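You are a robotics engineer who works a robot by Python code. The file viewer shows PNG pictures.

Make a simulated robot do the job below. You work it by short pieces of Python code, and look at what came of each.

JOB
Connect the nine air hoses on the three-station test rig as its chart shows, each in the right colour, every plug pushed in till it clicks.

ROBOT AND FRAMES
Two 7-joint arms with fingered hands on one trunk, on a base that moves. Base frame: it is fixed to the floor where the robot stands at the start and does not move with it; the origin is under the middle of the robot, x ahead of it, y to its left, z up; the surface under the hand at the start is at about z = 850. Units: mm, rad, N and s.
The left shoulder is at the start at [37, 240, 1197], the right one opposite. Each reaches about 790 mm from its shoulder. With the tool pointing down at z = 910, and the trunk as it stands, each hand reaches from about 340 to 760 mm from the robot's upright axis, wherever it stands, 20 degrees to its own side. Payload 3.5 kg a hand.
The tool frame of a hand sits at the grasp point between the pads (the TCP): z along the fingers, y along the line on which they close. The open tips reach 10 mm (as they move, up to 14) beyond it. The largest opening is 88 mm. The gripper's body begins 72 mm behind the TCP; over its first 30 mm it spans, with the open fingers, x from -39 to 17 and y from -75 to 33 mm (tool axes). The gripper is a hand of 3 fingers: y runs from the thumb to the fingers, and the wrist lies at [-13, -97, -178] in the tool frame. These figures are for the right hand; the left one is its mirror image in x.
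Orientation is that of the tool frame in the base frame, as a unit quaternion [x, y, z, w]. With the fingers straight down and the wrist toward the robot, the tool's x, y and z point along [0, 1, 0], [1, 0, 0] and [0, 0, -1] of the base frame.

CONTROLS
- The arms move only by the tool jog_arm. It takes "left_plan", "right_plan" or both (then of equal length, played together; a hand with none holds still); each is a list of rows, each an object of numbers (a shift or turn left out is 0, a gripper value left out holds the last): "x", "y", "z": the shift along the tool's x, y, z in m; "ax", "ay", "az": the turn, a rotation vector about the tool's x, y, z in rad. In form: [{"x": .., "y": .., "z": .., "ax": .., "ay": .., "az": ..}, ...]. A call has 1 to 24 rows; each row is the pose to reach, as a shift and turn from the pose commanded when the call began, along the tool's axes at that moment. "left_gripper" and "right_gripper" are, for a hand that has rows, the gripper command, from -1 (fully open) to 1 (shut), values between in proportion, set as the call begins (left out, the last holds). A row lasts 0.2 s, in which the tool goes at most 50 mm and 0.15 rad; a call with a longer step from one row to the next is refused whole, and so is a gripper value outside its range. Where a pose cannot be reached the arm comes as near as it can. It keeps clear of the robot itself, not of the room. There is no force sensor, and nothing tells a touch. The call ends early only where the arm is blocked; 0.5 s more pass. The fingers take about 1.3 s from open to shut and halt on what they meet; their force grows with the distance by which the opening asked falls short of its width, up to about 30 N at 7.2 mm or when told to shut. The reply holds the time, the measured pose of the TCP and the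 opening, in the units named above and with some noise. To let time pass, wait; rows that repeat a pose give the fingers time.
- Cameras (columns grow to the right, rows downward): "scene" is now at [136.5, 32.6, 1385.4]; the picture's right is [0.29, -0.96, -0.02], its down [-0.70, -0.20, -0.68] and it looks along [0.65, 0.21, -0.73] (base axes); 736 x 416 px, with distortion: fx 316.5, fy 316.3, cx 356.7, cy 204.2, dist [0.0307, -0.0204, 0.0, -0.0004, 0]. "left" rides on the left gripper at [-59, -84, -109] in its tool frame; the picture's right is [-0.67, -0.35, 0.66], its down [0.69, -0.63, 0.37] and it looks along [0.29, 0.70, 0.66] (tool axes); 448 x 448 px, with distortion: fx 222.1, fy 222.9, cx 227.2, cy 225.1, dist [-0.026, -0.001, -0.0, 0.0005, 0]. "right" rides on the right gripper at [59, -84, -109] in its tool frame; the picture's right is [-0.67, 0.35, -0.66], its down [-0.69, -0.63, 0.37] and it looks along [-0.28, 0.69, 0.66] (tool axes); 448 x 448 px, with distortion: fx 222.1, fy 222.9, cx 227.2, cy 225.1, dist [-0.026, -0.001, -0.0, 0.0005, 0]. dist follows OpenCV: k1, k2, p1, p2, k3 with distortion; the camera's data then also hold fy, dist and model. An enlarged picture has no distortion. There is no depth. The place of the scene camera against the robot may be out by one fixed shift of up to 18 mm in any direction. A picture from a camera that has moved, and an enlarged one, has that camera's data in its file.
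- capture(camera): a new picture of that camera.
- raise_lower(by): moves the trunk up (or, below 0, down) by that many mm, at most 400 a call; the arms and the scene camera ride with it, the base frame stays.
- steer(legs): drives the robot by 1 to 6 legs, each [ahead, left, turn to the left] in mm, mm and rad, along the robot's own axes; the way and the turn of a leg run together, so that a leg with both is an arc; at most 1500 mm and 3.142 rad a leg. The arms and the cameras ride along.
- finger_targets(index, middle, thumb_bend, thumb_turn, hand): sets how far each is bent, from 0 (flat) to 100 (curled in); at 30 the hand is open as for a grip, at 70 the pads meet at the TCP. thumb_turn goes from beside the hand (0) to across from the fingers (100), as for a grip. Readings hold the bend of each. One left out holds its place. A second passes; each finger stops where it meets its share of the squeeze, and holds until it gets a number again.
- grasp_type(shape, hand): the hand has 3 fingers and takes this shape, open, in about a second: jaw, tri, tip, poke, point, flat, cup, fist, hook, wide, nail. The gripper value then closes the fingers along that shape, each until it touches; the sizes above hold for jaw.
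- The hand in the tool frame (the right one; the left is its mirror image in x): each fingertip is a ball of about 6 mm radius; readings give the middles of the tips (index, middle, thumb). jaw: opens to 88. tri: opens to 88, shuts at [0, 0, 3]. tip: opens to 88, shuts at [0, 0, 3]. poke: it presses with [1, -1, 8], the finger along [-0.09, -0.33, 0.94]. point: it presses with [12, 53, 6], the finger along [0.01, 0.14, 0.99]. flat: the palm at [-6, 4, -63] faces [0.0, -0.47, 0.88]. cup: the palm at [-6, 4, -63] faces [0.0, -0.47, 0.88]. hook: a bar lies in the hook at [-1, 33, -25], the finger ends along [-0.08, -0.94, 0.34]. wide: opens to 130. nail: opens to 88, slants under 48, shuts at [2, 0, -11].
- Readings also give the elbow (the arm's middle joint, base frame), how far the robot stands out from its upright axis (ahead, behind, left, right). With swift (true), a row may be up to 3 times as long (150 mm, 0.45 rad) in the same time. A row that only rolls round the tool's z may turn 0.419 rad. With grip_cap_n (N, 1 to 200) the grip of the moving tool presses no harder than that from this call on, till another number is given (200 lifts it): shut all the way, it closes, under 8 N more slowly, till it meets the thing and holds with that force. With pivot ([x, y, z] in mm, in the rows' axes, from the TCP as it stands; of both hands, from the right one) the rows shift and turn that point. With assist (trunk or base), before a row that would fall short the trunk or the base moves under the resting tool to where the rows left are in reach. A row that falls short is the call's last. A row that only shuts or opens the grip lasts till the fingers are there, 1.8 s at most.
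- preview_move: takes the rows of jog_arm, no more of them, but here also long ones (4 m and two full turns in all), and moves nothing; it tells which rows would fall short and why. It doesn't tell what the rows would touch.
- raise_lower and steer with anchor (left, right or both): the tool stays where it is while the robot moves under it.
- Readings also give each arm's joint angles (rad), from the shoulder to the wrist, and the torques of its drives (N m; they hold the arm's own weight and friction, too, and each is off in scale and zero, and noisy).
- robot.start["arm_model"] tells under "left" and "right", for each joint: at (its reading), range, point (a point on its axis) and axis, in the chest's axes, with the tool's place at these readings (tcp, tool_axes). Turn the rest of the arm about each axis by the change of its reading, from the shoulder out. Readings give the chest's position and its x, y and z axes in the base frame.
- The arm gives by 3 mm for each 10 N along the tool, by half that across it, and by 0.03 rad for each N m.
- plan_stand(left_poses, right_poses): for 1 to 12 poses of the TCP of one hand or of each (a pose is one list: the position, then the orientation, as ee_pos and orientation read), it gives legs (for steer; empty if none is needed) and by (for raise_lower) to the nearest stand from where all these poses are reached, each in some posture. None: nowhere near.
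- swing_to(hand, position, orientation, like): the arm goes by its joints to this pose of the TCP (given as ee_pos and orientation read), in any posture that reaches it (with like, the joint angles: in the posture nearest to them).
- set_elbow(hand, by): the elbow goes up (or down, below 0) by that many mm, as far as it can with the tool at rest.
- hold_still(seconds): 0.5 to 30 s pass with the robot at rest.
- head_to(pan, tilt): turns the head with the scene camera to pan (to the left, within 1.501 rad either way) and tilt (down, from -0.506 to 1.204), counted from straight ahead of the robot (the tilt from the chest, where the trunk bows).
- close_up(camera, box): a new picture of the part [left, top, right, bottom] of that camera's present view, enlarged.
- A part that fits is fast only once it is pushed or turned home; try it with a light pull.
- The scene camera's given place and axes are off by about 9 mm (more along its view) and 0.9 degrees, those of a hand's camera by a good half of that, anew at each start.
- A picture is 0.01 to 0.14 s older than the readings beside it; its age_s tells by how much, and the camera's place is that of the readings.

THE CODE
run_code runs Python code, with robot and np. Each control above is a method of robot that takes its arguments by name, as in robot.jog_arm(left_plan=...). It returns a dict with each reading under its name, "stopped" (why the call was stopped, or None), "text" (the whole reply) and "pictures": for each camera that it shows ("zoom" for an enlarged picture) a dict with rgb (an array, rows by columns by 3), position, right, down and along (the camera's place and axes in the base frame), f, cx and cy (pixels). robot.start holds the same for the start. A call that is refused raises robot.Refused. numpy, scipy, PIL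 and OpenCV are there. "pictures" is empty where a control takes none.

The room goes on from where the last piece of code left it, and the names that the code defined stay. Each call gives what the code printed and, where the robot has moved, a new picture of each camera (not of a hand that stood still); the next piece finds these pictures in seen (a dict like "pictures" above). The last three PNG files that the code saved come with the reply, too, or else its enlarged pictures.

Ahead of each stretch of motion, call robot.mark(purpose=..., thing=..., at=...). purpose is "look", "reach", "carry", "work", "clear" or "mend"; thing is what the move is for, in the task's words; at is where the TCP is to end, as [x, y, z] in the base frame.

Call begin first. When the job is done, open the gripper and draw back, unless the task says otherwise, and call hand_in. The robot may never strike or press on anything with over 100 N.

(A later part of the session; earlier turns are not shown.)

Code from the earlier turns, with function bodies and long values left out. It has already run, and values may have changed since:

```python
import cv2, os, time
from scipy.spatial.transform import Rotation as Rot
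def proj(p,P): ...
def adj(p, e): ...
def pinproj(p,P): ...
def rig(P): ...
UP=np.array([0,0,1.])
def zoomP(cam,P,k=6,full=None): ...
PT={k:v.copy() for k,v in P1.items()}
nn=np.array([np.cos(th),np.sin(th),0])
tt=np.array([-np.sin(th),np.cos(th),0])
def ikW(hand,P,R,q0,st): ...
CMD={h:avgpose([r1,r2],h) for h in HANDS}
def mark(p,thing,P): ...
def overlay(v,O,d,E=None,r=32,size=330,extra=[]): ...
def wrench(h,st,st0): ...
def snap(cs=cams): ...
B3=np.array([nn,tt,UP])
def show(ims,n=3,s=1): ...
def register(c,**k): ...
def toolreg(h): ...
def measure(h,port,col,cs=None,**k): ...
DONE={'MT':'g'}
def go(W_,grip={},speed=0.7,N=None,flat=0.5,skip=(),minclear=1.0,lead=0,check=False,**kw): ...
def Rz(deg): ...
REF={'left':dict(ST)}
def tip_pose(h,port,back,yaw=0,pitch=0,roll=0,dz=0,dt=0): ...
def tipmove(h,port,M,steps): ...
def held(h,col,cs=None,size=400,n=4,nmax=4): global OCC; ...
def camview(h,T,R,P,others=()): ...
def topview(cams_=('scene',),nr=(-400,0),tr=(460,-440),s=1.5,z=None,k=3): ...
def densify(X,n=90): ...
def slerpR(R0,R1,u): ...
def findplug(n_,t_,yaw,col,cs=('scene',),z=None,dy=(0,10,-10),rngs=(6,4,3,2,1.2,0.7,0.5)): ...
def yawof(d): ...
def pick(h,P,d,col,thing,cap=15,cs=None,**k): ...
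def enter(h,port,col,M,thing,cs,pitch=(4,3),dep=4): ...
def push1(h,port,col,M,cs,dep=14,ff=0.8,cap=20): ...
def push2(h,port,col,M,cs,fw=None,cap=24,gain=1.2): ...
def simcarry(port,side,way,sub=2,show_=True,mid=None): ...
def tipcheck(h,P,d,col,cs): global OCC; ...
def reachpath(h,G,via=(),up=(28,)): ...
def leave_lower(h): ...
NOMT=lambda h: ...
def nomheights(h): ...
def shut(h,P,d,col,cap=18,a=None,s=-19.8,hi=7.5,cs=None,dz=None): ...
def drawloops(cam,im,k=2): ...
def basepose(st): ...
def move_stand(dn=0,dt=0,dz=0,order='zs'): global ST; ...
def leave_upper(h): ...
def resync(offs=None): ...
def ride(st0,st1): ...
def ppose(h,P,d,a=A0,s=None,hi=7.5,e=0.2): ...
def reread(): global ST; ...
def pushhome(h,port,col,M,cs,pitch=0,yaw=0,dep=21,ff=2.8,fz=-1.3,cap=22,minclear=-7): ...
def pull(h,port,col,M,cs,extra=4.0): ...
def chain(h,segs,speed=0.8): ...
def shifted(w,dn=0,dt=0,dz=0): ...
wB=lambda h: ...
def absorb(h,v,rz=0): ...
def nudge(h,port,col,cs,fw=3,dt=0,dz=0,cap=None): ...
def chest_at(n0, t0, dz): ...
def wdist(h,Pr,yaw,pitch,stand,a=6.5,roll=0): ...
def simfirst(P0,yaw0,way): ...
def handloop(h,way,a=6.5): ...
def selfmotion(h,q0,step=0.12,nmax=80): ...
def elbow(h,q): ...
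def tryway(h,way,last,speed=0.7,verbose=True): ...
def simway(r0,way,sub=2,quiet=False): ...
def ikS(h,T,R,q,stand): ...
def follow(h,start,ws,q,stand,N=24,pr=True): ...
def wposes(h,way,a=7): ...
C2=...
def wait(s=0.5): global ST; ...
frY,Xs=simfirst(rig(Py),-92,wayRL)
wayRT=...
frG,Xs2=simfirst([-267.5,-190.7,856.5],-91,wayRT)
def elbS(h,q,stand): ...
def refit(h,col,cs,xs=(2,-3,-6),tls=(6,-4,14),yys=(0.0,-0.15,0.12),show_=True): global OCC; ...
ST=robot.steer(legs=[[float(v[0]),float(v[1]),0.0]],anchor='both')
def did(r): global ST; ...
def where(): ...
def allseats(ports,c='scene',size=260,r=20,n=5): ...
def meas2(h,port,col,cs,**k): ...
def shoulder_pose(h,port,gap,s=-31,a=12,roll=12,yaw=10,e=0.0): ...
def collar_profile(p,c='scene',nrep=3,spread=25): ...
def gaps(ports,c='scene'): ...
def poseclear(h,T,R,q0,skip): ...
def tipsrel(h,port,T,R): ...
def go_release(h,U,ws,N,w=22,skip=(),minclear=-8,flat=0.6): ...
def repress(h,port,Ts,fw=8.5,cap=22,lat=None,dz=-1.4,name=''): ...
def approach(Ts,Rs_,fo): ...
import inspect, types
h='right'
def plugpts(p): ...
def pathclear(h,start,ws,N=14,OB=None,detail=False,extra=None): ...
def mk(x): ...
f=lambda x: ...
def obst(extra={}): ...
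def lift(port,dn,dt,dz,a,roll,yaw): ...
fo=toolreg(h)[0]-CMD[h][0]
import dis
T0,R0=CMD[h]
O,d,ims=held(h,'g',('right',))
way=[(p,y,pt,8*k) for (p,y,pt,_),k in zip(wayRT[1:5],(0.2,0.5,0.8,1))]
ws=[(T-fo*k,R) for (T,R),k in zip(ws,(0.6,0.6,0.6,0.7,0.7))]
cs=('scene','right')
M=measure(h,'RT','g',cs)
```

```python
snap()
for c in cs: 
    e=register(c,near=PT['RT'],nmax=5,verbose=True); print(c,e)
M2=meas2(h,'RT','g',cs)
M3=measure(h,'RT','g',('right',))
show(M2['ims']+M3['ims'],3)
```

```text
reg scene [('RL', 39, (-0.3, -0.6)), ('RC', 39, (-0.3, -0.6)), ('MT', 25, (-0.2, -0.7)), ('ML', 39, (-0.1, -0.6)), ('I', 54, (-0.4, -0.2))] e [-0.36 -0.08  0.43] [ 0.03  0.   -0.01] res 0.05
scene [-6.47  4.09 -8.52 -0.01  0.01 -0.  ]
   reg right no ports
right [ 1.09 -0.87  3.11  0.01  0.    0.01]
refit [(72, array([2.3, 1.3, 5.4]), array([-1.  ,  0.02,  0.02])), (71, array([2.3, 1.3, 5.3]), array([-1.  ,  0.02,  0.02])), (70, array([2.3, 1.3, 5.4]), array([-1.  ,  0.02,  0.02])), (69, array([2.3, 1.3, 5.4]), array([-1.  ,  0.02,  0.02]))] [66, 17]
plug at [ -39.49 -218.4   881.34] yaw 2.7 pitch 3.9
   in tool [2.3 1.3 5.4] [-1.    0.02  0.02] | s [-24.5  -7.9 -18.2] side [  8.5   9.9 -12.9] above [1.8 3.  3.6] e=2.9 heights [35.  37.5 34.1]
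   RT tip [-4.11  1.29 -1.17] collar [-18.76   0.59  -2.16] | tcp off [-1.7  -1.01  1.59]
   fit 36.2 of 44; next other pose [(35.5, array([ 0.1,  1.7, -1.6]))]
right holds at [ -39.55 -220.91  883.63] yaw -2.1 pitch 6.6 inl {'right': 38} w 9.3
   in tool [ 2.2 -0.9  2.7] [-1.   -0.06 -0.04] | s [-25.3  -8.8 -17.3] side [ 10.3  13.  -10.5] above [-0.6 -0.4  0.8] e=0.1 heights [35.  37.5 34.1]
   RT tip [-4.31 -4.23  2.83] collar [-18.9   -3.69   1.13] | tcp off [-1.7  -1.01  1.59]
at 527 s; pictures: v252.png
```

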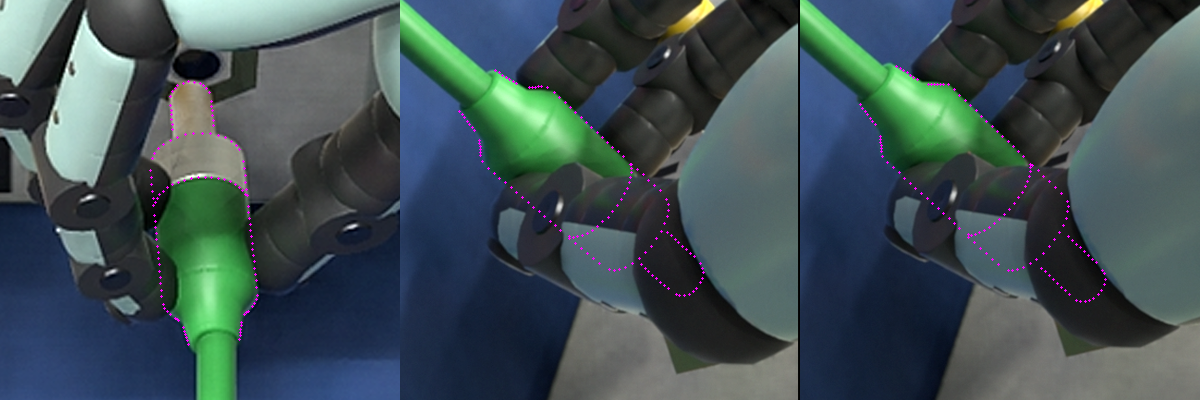

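```python
print(rig(seen['left']['position']), B3@seen['left']['along'])
uv=proj(seen['left'],PT['RT'][None]); print(uv)
im=seen['left']['rgb'].copy()
try:
    zl=zoomP('left',PT['RT']-nn*10,k=6); show([im,zl['rgb']],2)
except Exception as e: print(e); show([im],1)
```

```text
[-296.66  335.5  1186.9 ] [ 0.78 -0.11 -0.62]
[315.42  12.78]
at 527 s; pictures: v253.png
```

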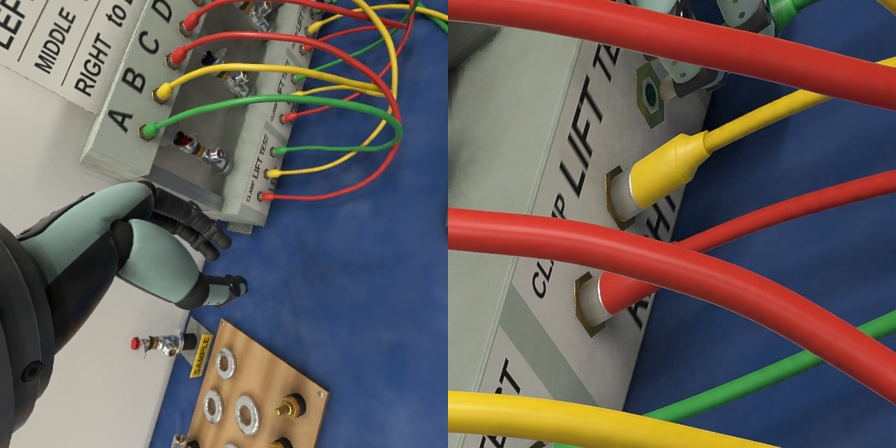

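```python
e=register('left',near=PT['RT'],nmax=7,verbose=True)
acc=[]
for i in range(4):
    zl=adj(zoomP('left',PT['RT']-nn*10,k=6),e); acc.append(zl['rgb'].astype(float))
zl['rgb']=np.mean(acc,0).astype(np.uint8)
u=pinproj(zl,PT['RT'][None])[0]; print(u)
K=7; x0,y0=int(u[0]-30),int(u[1]-45)
crop=cv2.resize(np.clip(zl['rgb'][y0:y0+80,x0:x0+110]*1.5,0,255).astype(np.uint8),None,fx=K,fy=K,interpolation=cv2.INTER_CUBIC)
c2=crop.copy()
def circ(C,d,r):
    a=np.cross(d,UP); a/=np.linalg.norm(a); b=np.cross(d,a); th=np.linspace(0,2*np.pi,30)
    return C+r*(np.outer(np.cos(th),a)+np.outer(np.sin(th),b))
for X,col in ((circ(PT['RT'],nn,3.5),(0,255,255)),(circ(M['O']+M['d']*14.7,M['d'],2.2),(255,0,255)),(circ(M['O']+M['d']*13.4,M['d'],3.3),(255,0,255))):
    for p in pinproj(zl,X): cv2.circle(c2,(int((p[0]-x0+0.5)*K),int((p[1]-y0+0.5)*K)),1,col,-1)
show([crop,c2],2)
```

```text
reg left [('RT', 42, (-1.4, -0.5)), ('RL', 34, (-1.3, -0.4)), ('RC', 36, (-1.1, -0.4)), ('MT', 34, (-0.9, -0.6)), ('ML', 25, (-0.7, -0.2)), ('MC', 37, (-0.7, -0.5)), ('LT', 38, (-0.6, -0.5))] e [-0.13 -0.09  0.2 ] [-0.03 -0.03  0.01] res 0.16
[202.35  94.6 ]
at 527 s; pictures: v254.png
```

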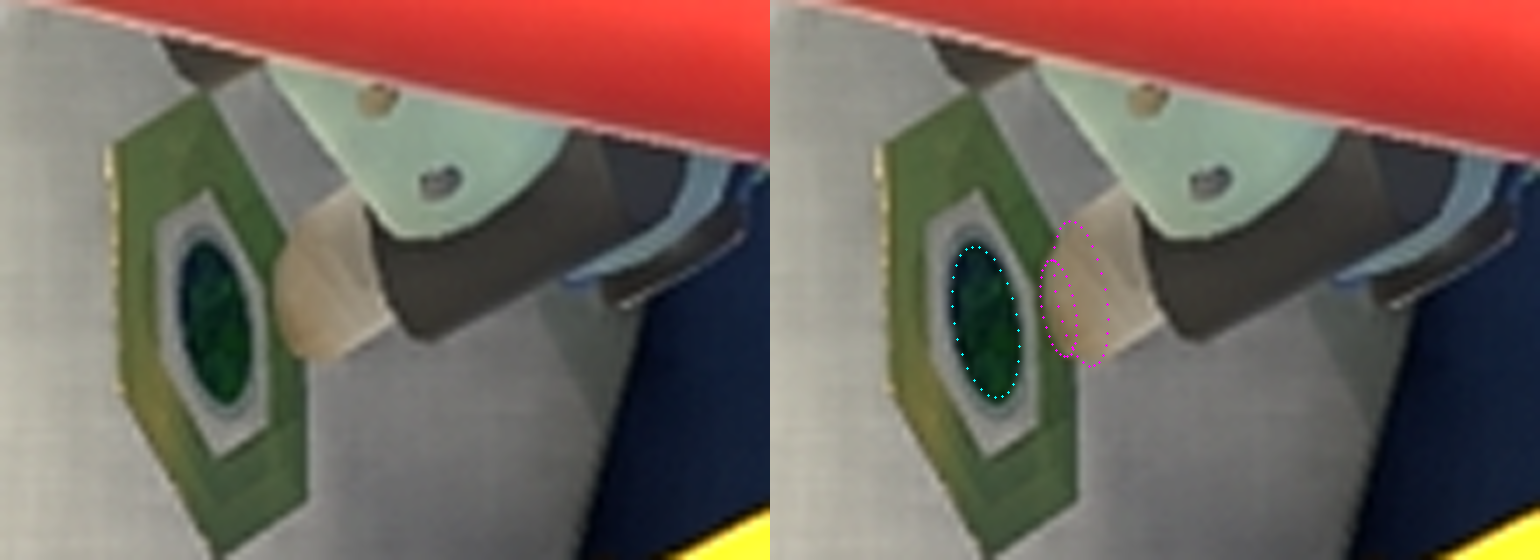

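```python
go({h:tipmove(h,'RT',M,[(-2.5,1.5,3.5,0.2),(4.5,1.0,3,0.1)])},N=4,skip=('RT',),minclear=-6)
M=measure(h,'RT','g',cs); print(wrench(h,ST,REF[h])); 
zl=zoomP('left',PT['RT']-nn*10,k=6)
show(M['ims']+[zl['rgb']],3)
```

```text
clearance: [(11.8, ('right', 'pip', 'base'), 4)]
right at [ -29.6 -218.5  888.5] off [-2.4  1.1  1.8] [ 0.5 -0.3  0.3] w 9.3 q [ 1.78  0.52 -2.25  1.12  0.13  0.74  1.04] elbow [-232. -457. 1225.]
   fit 72.4 of 125; next other pose [(40.4, array([-1.6, -5.1,  5.5]))]
right holds at [ -32.29 -217.63  883.41] yaw -0.7 pitch 3.0 inl {'scene': 46, 'right': 36} w 9.3
   in tool [ 3.3 -0.4  3.5] [-1.   -0.01  0.02] | s [-23.7  -8.2 -18.1] side [ 10.   10.4 -10.2] above [-0.1  0.6  1. ] e=0.6 heights [35.6 37.2 33.9]
Traceback (most recent call last):
  File "code358", line 2, in <module>
    M=measure(h,'RT','g',cs); print(wrench(h,ST,REF[h]));
  File "code60", line 5, in measure
    O,d,ims=held(h,col,cs,**k); tip=B3@(O+d*MD['Lp']-PT[port]); col_=B3@(O-PT[port]); T,R=toolreg(h)
            ~~~~^^^^^^^^^^^^^^
  File "code23", line 88, in overlay
    X,nr,K,sc=contour(v,O,d); c=pinproj(v,O+d*-8); s_=size/2/(r*sc); im=crop(v['rgb'],c,r*sc,s_)
                                                                        ~~~~^^^^^^^^^^^^^^^^^^^^
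TypeError: 'numpy.ndarray' object is not callable
at 529 s; pictures: scene, right, 5899_zoom.png, 5900_zoom.png, 5901_zoom.png
```

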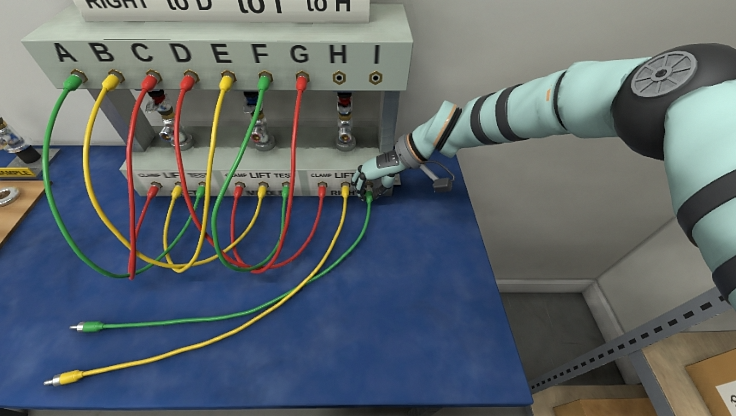

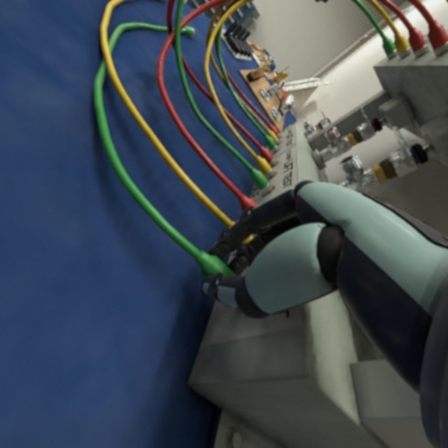

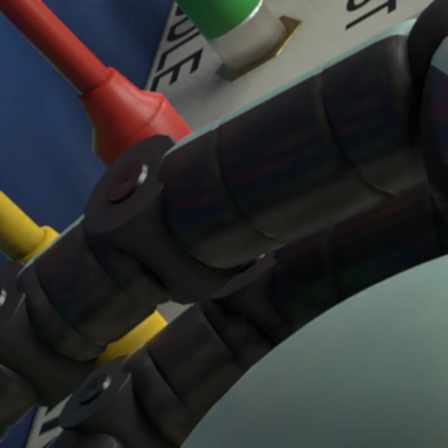

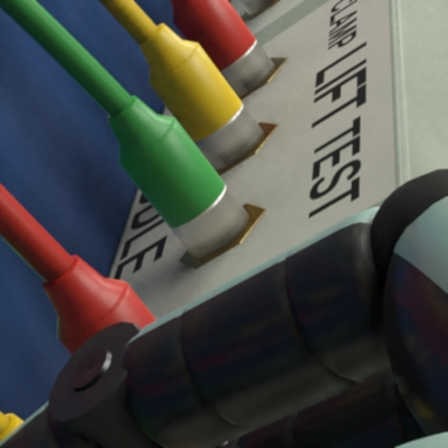

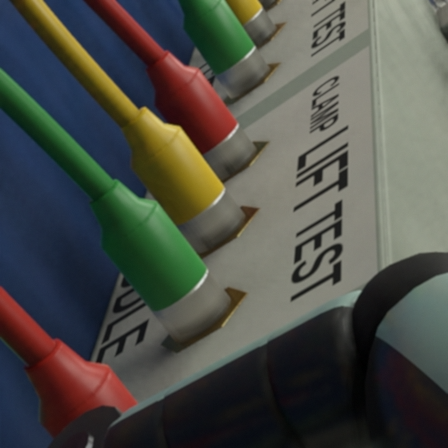

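```python
mine={'fn','k','f','h','TsC','RsC','im','z','q0','a_','r_','y_','Ts_','Rs_','pc','n','c','plugpts','obst','pathclear','OB','mk','st0','x0','t0','best','rng','sg','x','v','xb','Ps','Rs','T','R','ws','T_','R_','U','Pg','dg','ims','G','q','ok','tv','XY','XG','v1','lift','ex1','ex2','qn','i','up','pl_','fo','P1','d1','L','side','T0','R0','O','d','rl','way','cs','M','M2','M3','e','uv','zl','acc','u','K','y0','crop','c2','circ','X','col','p','minimize','time','dis'}
def gl(code):
    s=set(i.argval for i in dis.get_instructions(code) if i.opname=='LOAD_GLOBAL')
    for c_ in code.co_consts:
        if isinstance(c_,types.CodeType): s|=gl(c_)
    return s
for k_,v_ in list(globals().items()):
    if isinstance(v_,types.FunctionType) and v_.__globals__ is globals():
        bad=gl(v_.__code__)&mine
        if bad: print(k_,bad)
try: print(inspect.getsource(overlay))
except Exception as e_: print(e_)
dis.dis(overlay) if 0 else None
```

```text
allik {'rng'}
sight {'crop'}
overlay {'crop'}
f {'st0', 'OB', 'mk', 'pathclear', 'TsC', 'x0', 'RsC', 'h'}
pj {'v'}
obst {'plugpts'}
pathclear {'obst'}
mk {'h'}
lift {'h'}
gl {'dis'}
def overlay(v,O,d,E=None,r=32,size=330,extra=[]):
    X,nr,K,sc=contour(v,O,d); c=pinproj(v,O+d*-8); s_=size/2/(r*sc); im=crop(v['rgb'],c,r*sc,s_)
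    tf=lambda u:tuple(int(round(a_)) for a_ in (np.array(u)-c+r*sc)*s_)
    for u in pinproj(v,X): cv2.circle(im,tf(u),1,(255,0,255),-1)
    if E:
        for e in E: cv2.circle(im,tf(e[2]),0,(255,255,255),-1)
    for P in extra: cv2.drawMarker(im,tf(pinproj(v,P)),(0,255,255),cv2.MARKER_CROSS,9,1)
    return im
at 529 s; pictures: none, as the robot has not moved
```

```python
def crop(img,c,r,s):
    n_=int(round(2*r*s)); A=np.array([[s,0,(r-c[0])*s],[0,s,(r-c[1])*s]],float)
    return cv2.warpAffine(np.ascontiguousarray(img),A,(n_,n_),flags=cv2.INTER_CUBIC)
snap()
M=measure(h,'RT','g',cs); print(wrench(h,ST,REF[h])); 
zl=zoomP('left',PT['RT']-nn*10,k=6)
show(M['ims']+[zl['rgb']],3)
```

```text
fit 69.9 of 115; next other pose []
right holds at [ -32.09 -217.57  883.08] yaw -0.7 pitch 3.1 inl {'scene': 45, 'right': 30} w 9.3
   in tool [ 3.1 -0.2  3.7] [-1.   -0.01  0.01] | s [-23.9  -8.4 -18.3] side [  9.9  10.2 -10.4] above [0.1 0.8 1.2] e=0.8 heights [35.4 37.  33.7]
   RT tip [ 3.35 -0.01  0.13] collar [-11.33   0.17  -0.67] | tcp off [-2.02  1.59  0.22]
(array([-4.94, -0.42,  2.01]), array([ 0.07, -0.6 , -0.43]))
at 529 s; pictures: v255.png
```

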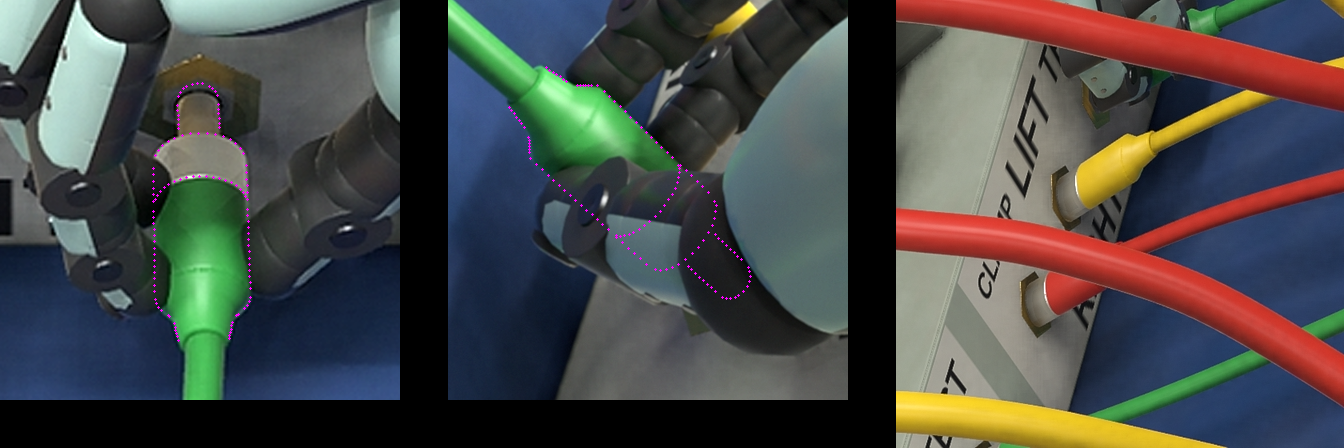

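```python
M=pushhome(h,'RT','g',M,cs,pitch=0,yaw=0,dep=22.5,ff=2.2,fz=-1.2,cap=24,minclear=-10)
show(M['ims'],2)
```

```text
clearance: [(-8.0, ('right', 'pip', 'base'), 6), (-6.0, ('right', 'tip', 'base'), 6), (-1.6, ('right', 'thumbbase', 'base'), 6), (0.5, ('right', 'thumbip', 'base'), 6)]
right at [ -18.3 -218.9  889.2] off [-10.4   3.2   2. ] [0.6 0.2 1.2] w 10.2 q [ 1.71  0.44 -2.24  0.88 -0.    0.98  1.08] elbow [-231. -436. 1199.]
   fit 79.2 of 109; next other pose [(44.6, array([-1.1,  2.7, -2.9]))]
right holds at [ -24.23 -216.8   884.99] yaw -2.5 pitch 0.2 inl {'scene': 48, 'right': 42} w 10.2
   in tool [6.3 1.6 4.4] [-1.   -0.06 -0.01] | s [-17.3  -5.7 -17.4] side [  9.5  10.7 -12.3] above [0.9 1.6 3. ] e=2.1 heights [38.3 39.1 37. ]
   RT tip [11.24 -0.37  0.19] collar [-3.45  0.27  0.15] | tcp off [-10.02   3.18   1.91]
   force [-18.8   3.6   0.2] [ 0.29 -0.04  0.24]
at 530 s; pictures: scene, right, v256.png
```

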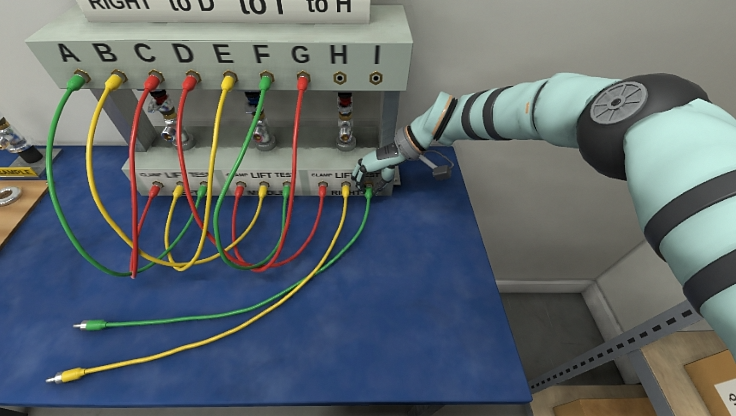

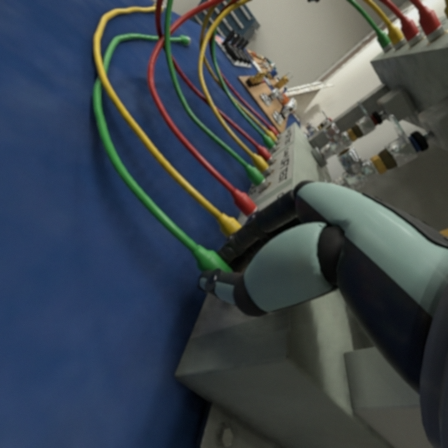

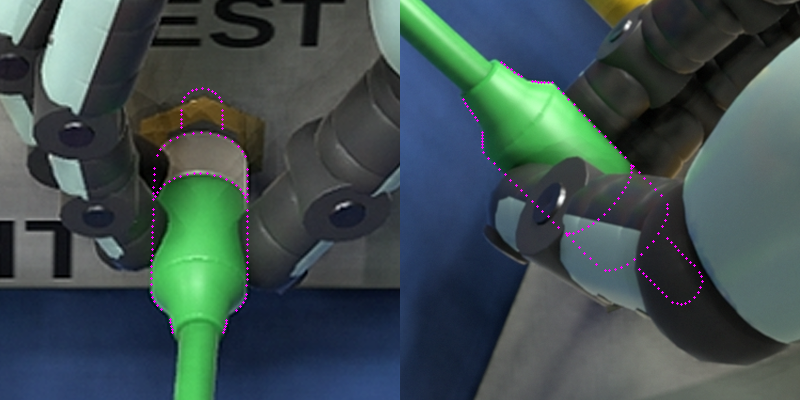

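```python
q0=np.array(ST['right_joint angles'])
for a_,r_,y_ in [(12,12,10),(14,12,10),(12,8,6),(16,14,8),(20,20,12)]:
    Ts_,Rs_=shoulder_pose(h,'RT',3.45+0.3,s=-32,a=a_,roll=r_,yaw=y_)
    Te_,Re_=shoulder_pose(h,'RT',0,s=-31,a=a_,roll=r_,yaw=y_)
    pc=poseclear(h,Te_,Re_,q0,('RT',))
    print(a_,r_,y_,rig(Ts_).round(1), None if pc is None else ([(float(a),b,c) for a,b,c in pc[0][:4]],pc[1].round(2)), tipsrel(h,'RT',Ts_,Rs_).tolist())
print(rig(CMD[h][0]), np.degrees(Rot.from_matrix(CMD[h][1].T@Rs_).as_rotvec()))
```

```text
12 12 10 [ -33.6 -218.3  888.5] ([(11.3, 'base', 'tip'), (20.8, 'plugRL', 'tip'), (27.3, 'table', 'tip'), (58.3, 'plugRC', 'pip')], array([ 1.7 ,  0.66, -2.06,  1.37,  0.22,  0.27,  1.1 ])) [[-35.9, 11.0, 1.0], [-21.9, 7.8, 4.6], [-35.0, -11.0, -1.0]]
14 12 10 [ -33.7 -218.3  888.5] ([(11.4, 'base', 'tip'), (20.9, 'plugRL', 'tip'), (27.3, 'table', 'tip'), (57.8, 'plugRC', 'pip')], array([ 1.68,  0.67, -2.03,  1.4 ,  0.23,  0.21,  1.08])) [[-35.9, 11.0, 1.0], [-22.0, 7.7, 5.0], [-35.0, -11.0, -1.0]]
12 8 6 [ -33.5 -217.9  888.4] ([(12.2, 'base', 'tip'), (19.5, 'plugRL', 'tip'), (28.3, 'table', 'tip'), (51.9, 'beam', 'wrist')], array([ 1.76,  0.6 , -2.15,  1.31,  0.16,  0.36,  1.13])) [[-36.7, 11.0, 0.3], [-22.5, 9.0, 3.9], [-34.2, -11.0, -0.3]]
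16 14 8 [ -33.8 -218.4  888.6] ([(12.0, 'base', 'tip'), (20.7, 'plugRL', 'tip'), (26.9, 'table', 'tip'), (59.2, 'plugRC', 'pip')], array([ 1.63,  0.7 , -1.97,  1.41,  0.23,  0.21,  1.  ])) [[-36.2, 11.0, 1.3], [-22.5, 7.9, 5.8], [-34.7, -11.0, -1.3]]
20 20 12 [ -34.2 -218.8  888.6] ([(11.5, 'base', 'tip'), (22.8, 'plugRL', 'tip'), (25.5, 'table', 'tip'), (62.1, 'plugRC', 'pip')], array([ 1.43,  0.79, -1.71,  1.51,  0.25,  0.01,  0.89])) [[-35.4, 10.9, 2.2], [-22.4, 6.1, 7.5], [-35.5, -10.9, -2.2]]
[  -7.92 -222.12  887.18] [ -9.61 -22.16  13.75]
at 530 s; pictures: none, as the robot has not moved
```

```python
fo=B3.T@np.array([-2.2,0.5,1.5]); U=CMD[h][0]-nn*7+tt*2.0
TsR,RsR=shoulder_pose(h,'RT',3.45+0.3,s=-32.5,a=12,roll=10,yaw=8)
mark('work','green plug into station R TEST port',TsR)
go_release(h,U,[(TsR-fo,RsR)],4,w=20,skip=('RT',),minclear=-10)
T_,R_=toolreg(h); print('tcp err',B3@(T_-TsR), tipsrel(h,'RT',T_,R_))
M=meas2(h,'RT','g',cs,xs=(-12,-9,-15),tls=(12,16),yys=(0.1,0.15,-0.15)); show(M['ims'],2)
```

```text
clearance: [(1.8, ('right', 'pip', 'base'), 1), (3.4, ('right', 'tip', 'base'), 1), (8.9, ('right', 'thumbbase', 'base'), 1)]
right at [ -34.1 -217.3  889.1] off [-2.3  1.4  2.2] [ 0.8 -0.   0.6] w 21.5 q [ 1.73  0.67 -2.08  1.4   0.19  0.28  1.11] elbow [-240. -500. 1225.]
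tcp err [-0.37 -0.69 -1.16] [[-37.3  10.4  -0.4]
 [-23.1   7.8   3.2]
 [-35.4 -11.7  -2. ]]
refit [(79, array([-9. ,  2.1,  5.6]), array([-0.97,  0.1 ,  0.23])), (75, array([-9. ,  2.1,  5.6]), array([-0.97,  0.11,  0.23])), (75, array([-9. ,  2.1,  5.6]), array([-0.97,  0.11,  0.23])), (75, array([-9. ,  2.1,  5.6]), array([-0.97,  0.11,  0.23]))] [55, 34]
plug at [ -24.2  -217.42  884.15] yaw -1.3 pitch -0.5
   in tool [-8.9  1.5  6.1] [-0.97  0.11  0.23] | s [-33.9 -19.9 -34.2] side [ 15.2  14.5 -17. ] above [0.5 3.4 1.3] e=1.4 heights [38.1 40.8 33.6]
   RT tip [11.29 -0.23 -1.07] collar [-3.4   0.11 -0.94] | tcp off [-2.57  0.29  0.99]
at 532 s; pictures: scene, right, v257.png
```

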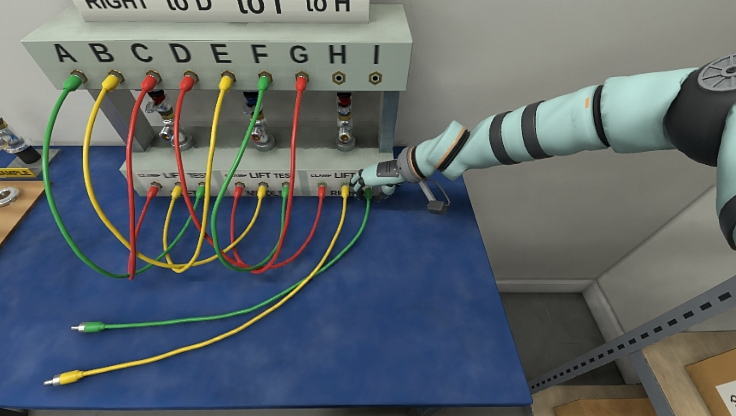

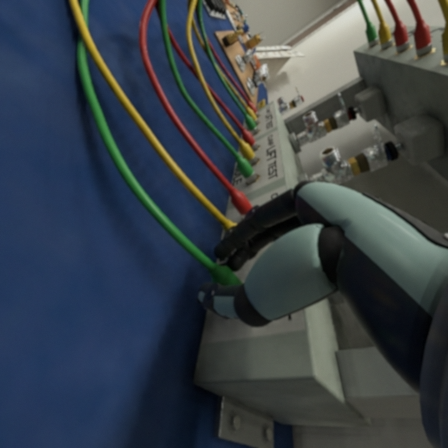

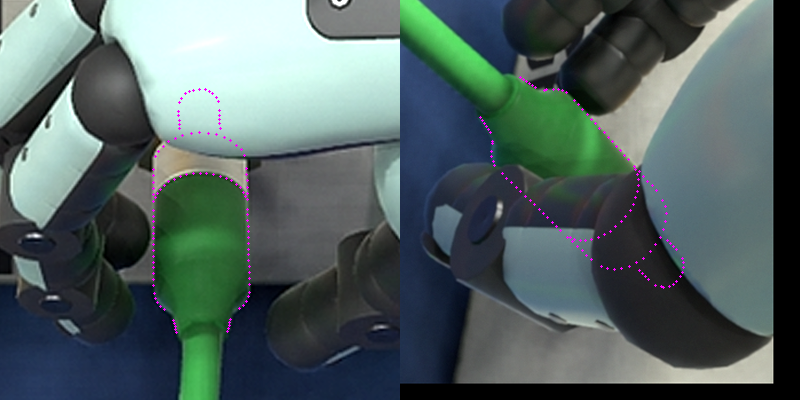

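```python
U=repress(h,'RT',TsR+nn*0.8-UP*0.7,fw=13,name='green plug into station R TEST port')
M=meas2(h,'RT','g',cs,xs=(-8,-6,-10),tls=(12,16),yys=(0.1,0.15)); show(M['ims'],2)
```

```text
right at [ -26.8 -217.6  886. ] off [-9.1  3.2  0.9] [0.7 0.2 0.9] w 7.8 q [ 1.72  0.63 -2.09  1.32  0.18  0.35  1.1 ] elbow [-237. -491. 1216.]
(array([-14.65,   2.73,   1.5 ]), array([-0.26, -0.02,  0.01])) [-9.35  3.75  0.33]
   in tool [-6.1 -0.2  1.7] [-0.97  0.12  0.22] | s [-31.3 -16.1 -32. ] side [ 8.2 10.6 -7.3] above [-4.3  0.7 -1.9] e=-2.2 heights [32.8 38.2 32.7]
refit [(42, array([-6.3,  0.4,  2.4]), array([-0.98,  0.1 ,  0.19])), (42, array([-6.3,  0.4,  2.4]), array([-0.98,  0.1 ,  0.19])), (41, array([-6.3,  0.4,  2.4]), array([-0.98,  0.1 ,  0.19])), (41, array([-6.3,  0.4,  2.4]), array([-0.98,  0.1 ,  0.19]))] [35, 11]
plug at [ -20.32 -217.27  884.39] yaw -1.7 pitch 1.5
   in tool [-5.7  0.6  2.5] [-0.98  0.1   0.19] | s [-31.6 -16.3 -31.8] side [ 7.1  9.9 -8.4] above [-3.2  1.4 -0.7] e=-1.2 heights [33.  38.4 32.9]
   RT tip [15.15 -0.34  0.43] collar [0.46 0.1  0.04] | tcp off [-8.82  3.53  0.49]
at 534 s; pictures: scene, right, v258.png
```

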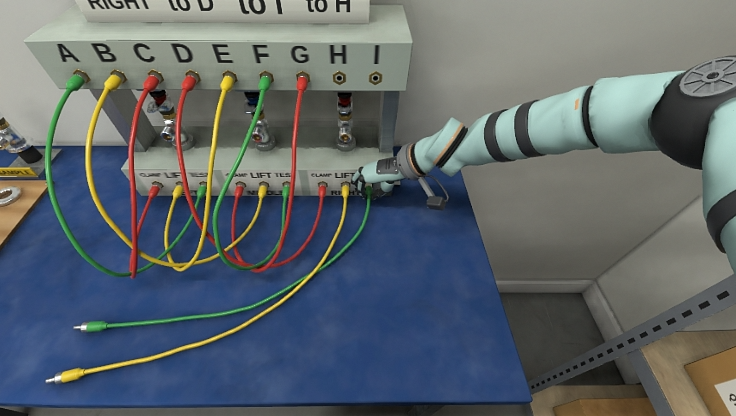

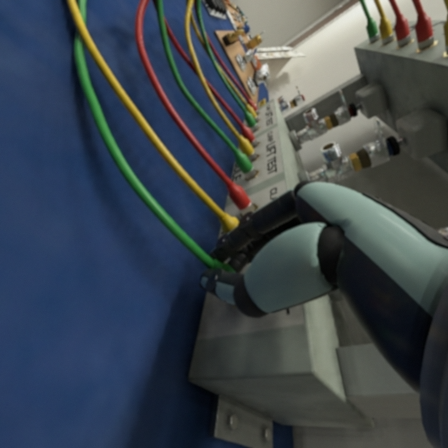

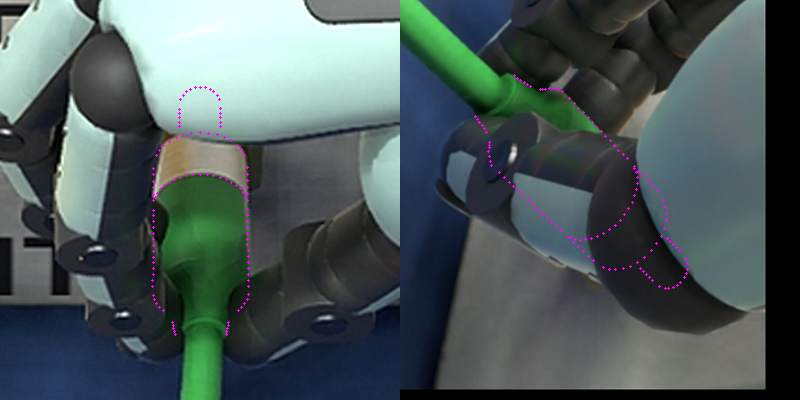

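```python
T0,R0=CMD[h]
go({h:[(T0-nn*8.7+tt*2.7,R0)]},N=2,flat=0.5,minclear=-9,skip=('RT',))
print(wrench(h,ST,REF[h]))
M=meas2(h,'RT','g',cs,xs=(-8,-6,-10),tls=(12,16),yys=(0.1,0.15)); show(M['ims'],2)
```

```text
clearance: [(5.0, ('right', 'tip', 'base'), 1), (7.0, ('right', 'pip', 'base'), 1)]
right at [ -28.7 -218.4  886.4] off [-2.4 -0.3  1.3] [0.6 0.2 0.7] w 7.7 q [ 1.72  0.65 -2.09  1.36  0.18  0.31  1.1 ] elbow [-237. -496. 1226.]
(array([-0.05,  1.16,  0.43]), array([-0.65,  0.54,  0.34]))
refit [(31, array([-9. ,  1.4,  3.7]), array([-0.94,  0.07,  0.33])), (31, array([-9. ,  1.4,  3.8]), array([-0.94,  0.07,  0.33])), (31, array([-9. ,  1.4,  3.8]), array([-0.94,  0.07,  0.33])), (31, array([-9. ,  1.4,  3.8]), array([-0.94,  0.07,  0.33]))] [31, 4]
plug at [ -18.99 -217.47  883.59] yaw -1.9 pitch -6.8
   in tool [-8.8  1.2  4.3] [-0.94  0.07  0.33] | s [-33.9 -20.3 -32.5] side [ 5.   9.7 -8.8] above [-4.1  2.6 -0.9] e=-1.3 heights [32.9 38.6 33.5]
   RT tip [16.24 -0.62 -5.54] collar [ 1.65 -0.14 -3.79] | tcp off [-2.27  0.3   0.63]
at 535 s; pictures: scene, v259.png
```

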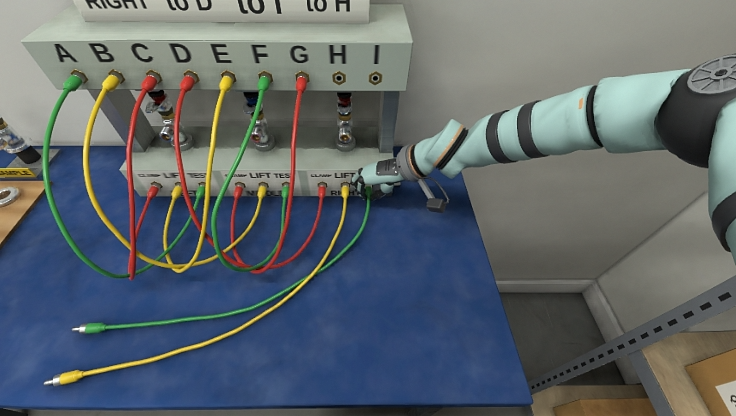

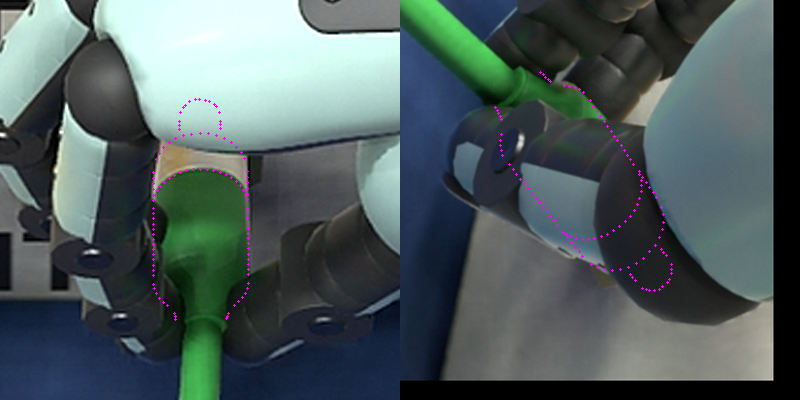

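```python
T0,R0=CMD[h]
go({h:[(T0-nn*1.8,R0)]},N=2,flat=0.5,minclear=-9,skip=('RT',))
print(wrench(h,ST,REF[h]))
gaps(['RT','RL','RC'])
for P_,yw,pt,rl in [([-120,-370,935],-10,0,8),([-110,-390,950],-15,0,10),([-140,-380,960],-25,0,15),([-130,-390,940],-20,0,25)]:
    T,R=wposes(h,[(P_,yw,pt,rl)],a=7)[0]
    print(P_,yw,rl,[camview(h,T+UP*170,R,PT[p]-nn*10) for p in ('I','H')], ikW(h,T,R,np.array(ST['right_joint angles']),ST), wdist(h,P_,yw,pt,(-594.7,-194.3,-10),roll=rl))
```

```text
clearance: [(10.2, ('right', 'tip', 'base'), 1)]
right at [ -29.2 -218.7  886.3] off [-1.  -0.6  1.2] [0.7 0.  0.7] w 7.1 q [ 1.72  0.65 -2.08  1.37  0.19  0.3   1.1 ] elbow [-239. -493. 1224.]
(array([3.86, 0.75, 2.88]), array([-0.63,  0.46,  0.25]))
{'RT': (-0.1, 3.2), 'RL': (-0.25, -0.45), 'RC': (-0.5, -0.55)}
[-120, -370, 935] -10 8 [(array([295., 216.]), 310, array([ 0.63,  0.74, -0.24]), [(-1.3, 'palm')]), (array([291., 192.]), 353, array([ 0.56,  0.8 , -0.21]), [(-3.0, 'knuckle')])] (array([ 1.94,  1.15, -2.32,  1.86,  0.09,  0.38,  1.07]), True) 422
[-110, -390, 950] -15 10 [(array([270., 198.]), 323, array([ 0.6 ,  0.75, -0.27]), [(3.9, 'pip')]), (array([267., 175.]), 366, array([ 0.53,  0.82, -0.24]), [(10.5, 'knuckle')])] (array([ 1.95,  1.23, -2.32,  1.86,  0.1 ,  0.38,  1.08]), True) 422
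[-140, -380, 960] -25 15 [(array([253., 202.]), 338, array([ 0.7 ,  0.66, -0.26]), [(-2.0, 'pip')]), (array([247., 178.]), 377, array([ 0.63,  0.74, -0.23]), [(14.0, 'pip')])] (array([ 1.85,  1.4 , -2.17,  2.09,  0.26,  0.07,  1.11]), True) 368
[-130, -390, 940] -20 25 [(array([247., 209.]), 343, array([ 0.66,  0.74, -0.14]), [(-1.4, 'pip')]), (array([238., 189.]), 386, array([ 0.59,  0.8 , -0.13]), [(10.5, 'pip')])] (array([ 1.41,  1.44, -1.78,  1.95,  0.18,  0.33,  0.88]), True) 400
at 536 s; pictures: scene, v260.png
```

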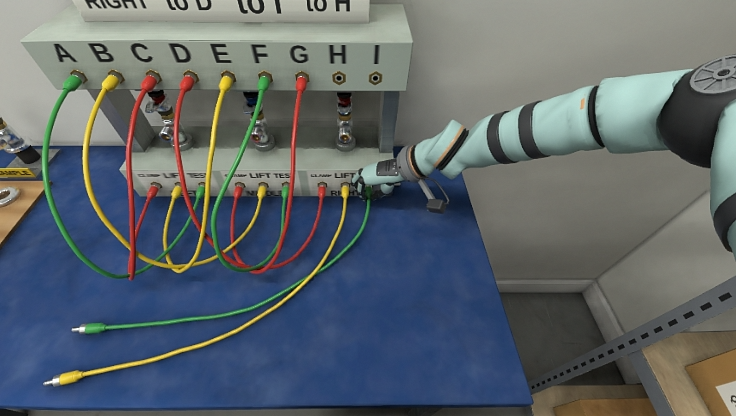

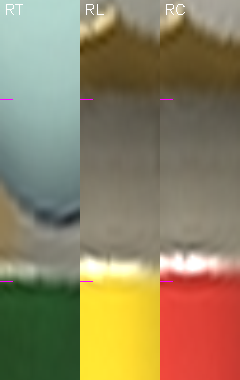

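```python
DONE['RT']='g'
res=[]
for n_ in (-80,-100,-120):
  for t_ in (-370,-390):
    for z_ in (930,950):
      for yw in (-15,-25,-35):
        for rl in (8,18):
            T,R=wposes(h,[([n_,t_,z_],yw,0,rl)],a=7)[0]
            cv_=[camview(h,T+UP*170,R,PT[p]-nn*8) for p in ('I','H')]
            res.append((min(c[3][0][0] for c in cv_),n_,t_,z_,yw,rl,cv_[0][0].tolist(),cv_[0][2].tolist(),wdist(h,[n_,t_,z_],yw,0,(-594.7,-194.3,-10),roll=rl)))
res.sort(reverse=True)
for r in res[:30:2]: print(r)
```

```text
(35.0, -80, -390, 950, -35, 18, [216.0, 156.0], [0.64, 0.73, -0.24], 406)
(31.4, -80, -390, 950, -35, 8, [236.0, 142.0], [0.63, 0.71, -0.31], 413)
(28.8, -80, -390, 930, -35, 8, [249.0, 132.0], [0.65, 0.72, -0.25], 417)
(28.2, -100, -390, 950, -35, 18, [224.0, 164.0], [0.68, 0.7, -0.23], 387)
(27.5, -80, -370, 950, -35, 8, [238.0, 154.0], [0.67, 0.67, -0.33], 411)
(24.0, -80, -370, 930, -35, 8, [253.0, 145.0], [0.68, 0.69, -0.26], 415)
(23.0, -100, -390, 930, -35, 8, [258.0, 141.0], [0.68, 0.69, -0.24], 397)
(21.9, -100, -370, 950, -35, 8, [248.0, 162.0], [0.7, 0.64, -0.31], 391)
(21.6, -100, -370, 950, -35, 18, [228.0, 175.0], [0.71, 0.66, -0.24], 383)
(20.6, -80, -390, 950, -25, 8, [250.0, 162.0], [0.59, 0.75, -0.3], 431)
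(20.5, -120, -390, 950, -35, 8, [253.0, 158.0], [0.71, 0.65, -0.29], 374)
(17.6, -120, -390, 930, -35, 8, [266.0, 150.0], [0.72, 0.66, -0.23], 378)
(16.7, -120, -370, 950, -35, 8, [256.0, 169.0], [0.74, 0.61, -0.3], 372)
(16.2, -80, -370, 950, -25, 8, [252.0, 173.0], [0.62, 0.72, -0.32], 429)
(15.1, -120, -370, 950, -35, 18, [236.0, 182.0], [0.74, 0.63, -0.23], 364)
at 536 s; pictures: none, as the robot has not moved
```

```python
T0,R0=CMD[h]; U=T0+nn*1.5
rest=wposes(h,[([-90,-385,945],-30,0,14)],a=7)[0]
ws=[(U+UP*24-nn*12,R0),(U+UP*46-nn*32-tt*55,slerpR(R0,rest[1],0.25)),rest]
OB=obst({'y3':densify(frY.X*100,200),'g3':densify(frG.X*100,200)})
print(pathclear(h,(U+fo,R0),ws,24,OB,True))
mark('clear','green plug in station R TEST port',rest[0])
go_release(h,U,ws,10,w=22,skip=('RT',),minclear=-5)
gaps(['RT','RL','RC','MT','ML','MC'])
```

```text
[(3.6, ('tip', 'plugRT'), 0), (14.9, ('tip', 'base'), 0), (21.1, ('thumbip', 'plugRT'), 0), (33.4, ('pip', 'plugRL'), 0), (33.9, ('tip', 'table'), 0), (51.1, ('thumbbase', 'plugRT'), 0), (55.2, ('tip', 'loopg3'), 7), (57.2, ('palm', 'plugRT'), 0)]
right at [ -90.3 -385.2  946.6] off [-0.5 -1.3 -1.7] [ 0.7 -0.1  0.3] w 22.5 q [ 1.77  1.3  -2.1   1.92  0.28  0.08  1.15] elbow [-340. -649. 1272.]
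{'RT': (-0.15, -0.3), 'RL': (-0.15, -0.3), 'RC': (-0.3, -0.25), 'MT': (0.25, -0.1), 'ML': (0.25, -0.1), 'MC': (0.05, -0.3)}
at 540 s; pictures: scene, right, v261.png
```

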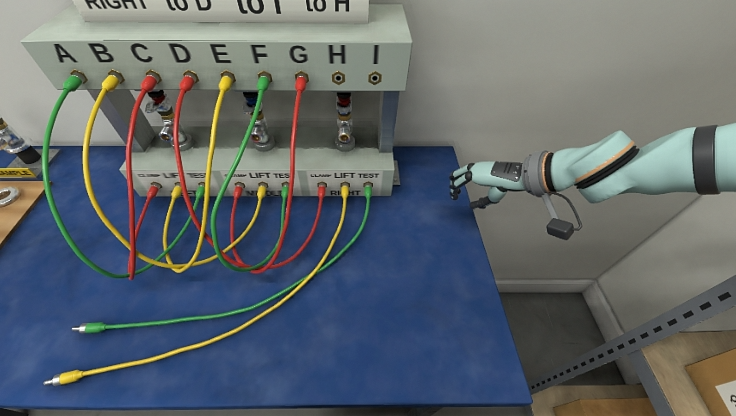

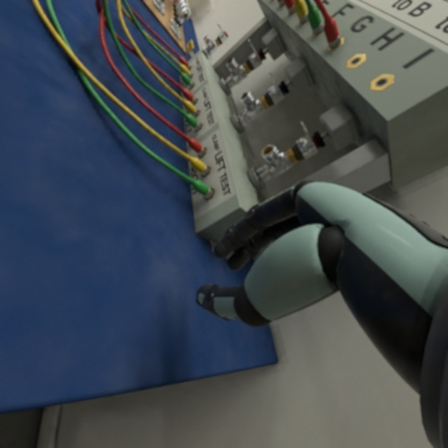

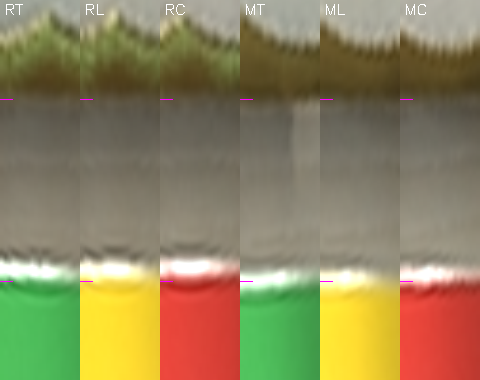

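```python
gaps(['RT','RL','RC','MT','ML','MC','LT','LL','LC'],'right')
zs=[zoomP('right',PT[p]-nn*8,k=6)['rgb'] for p in ('RL','ML','G')]
show(zs,3)
```

```text
{'RT': (0.1, -0.05), 'RL': (-0.3, -0.4), 'RC': (-0.5, -0.5), 'MT': (-0.35, -0.45), 'ML': (-0.15, -0.35), 'MC': (-0.1, -0.15), 'LT': (0.15, 0.1), 'LL': (0.1, 0.1), 'LC': (0.05, 0.2)}
at 540 s; pictures: v262.png, v263.png
```

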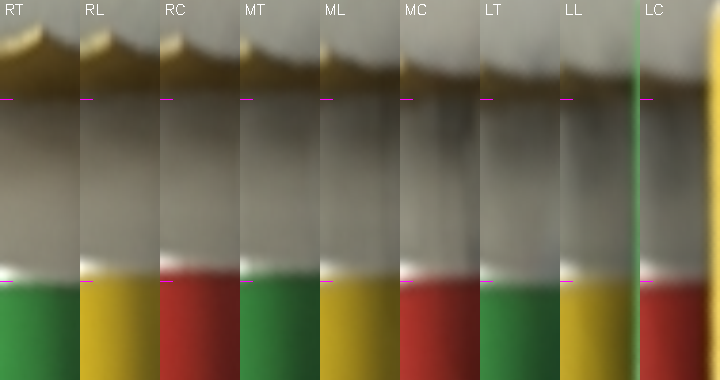

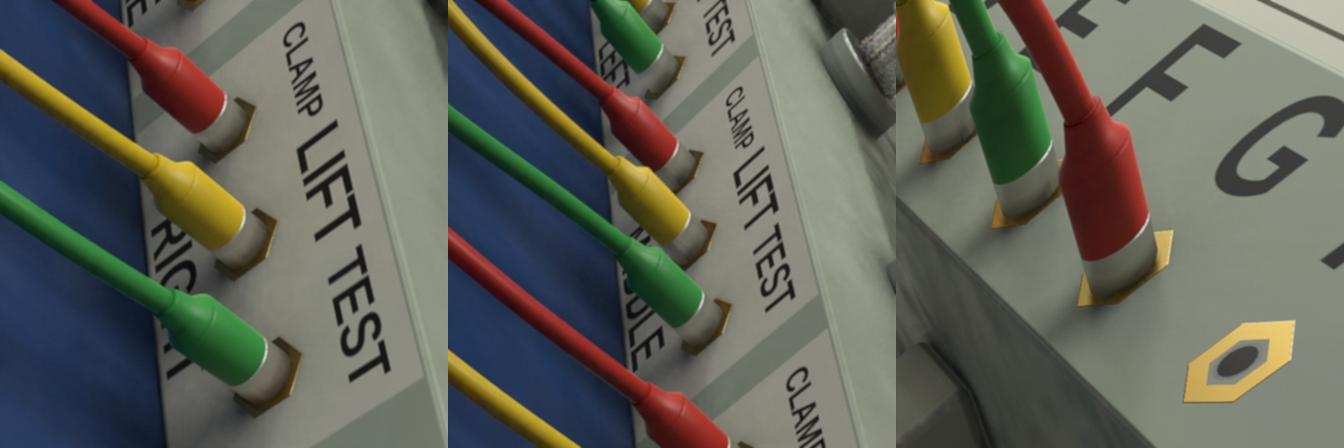

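```python
tv=topview(('scene',),nr=(-400,0),tr=(460,-440))
Py,dy_,i1=findplug(-345,215,107,'y',('scene',))
Pg,dg,i2=findplug(-280,222,90,'g',('scene',))
show([tv],1); show(i1+i2,2)
print(C2)
```

```text
plug at [-347.71  216.02  856.53] yaw 104.3 pitch 0.7 inl [105] / 111
plug at [-278.16  215.91  856.36] yaw 93.2 pitch 0.8 inl [104] / 111
[(array([-241.23, -237.79,  856.31]), -92.58614131864643, 0), ([-242, -218, 890], -86, 5), ([-228, -145, 1005], -60, 15), ([-182, -45, 1122], -32, 22), ([-125, 55, 1160], -9, 22), ([-85, 102, 1141], 0, 16), ([-47, 110, 1118], 0, 10), ([-21, 110, 1121], 0, 0)]
at 540 s; pictures: v264.png, v265.png
```

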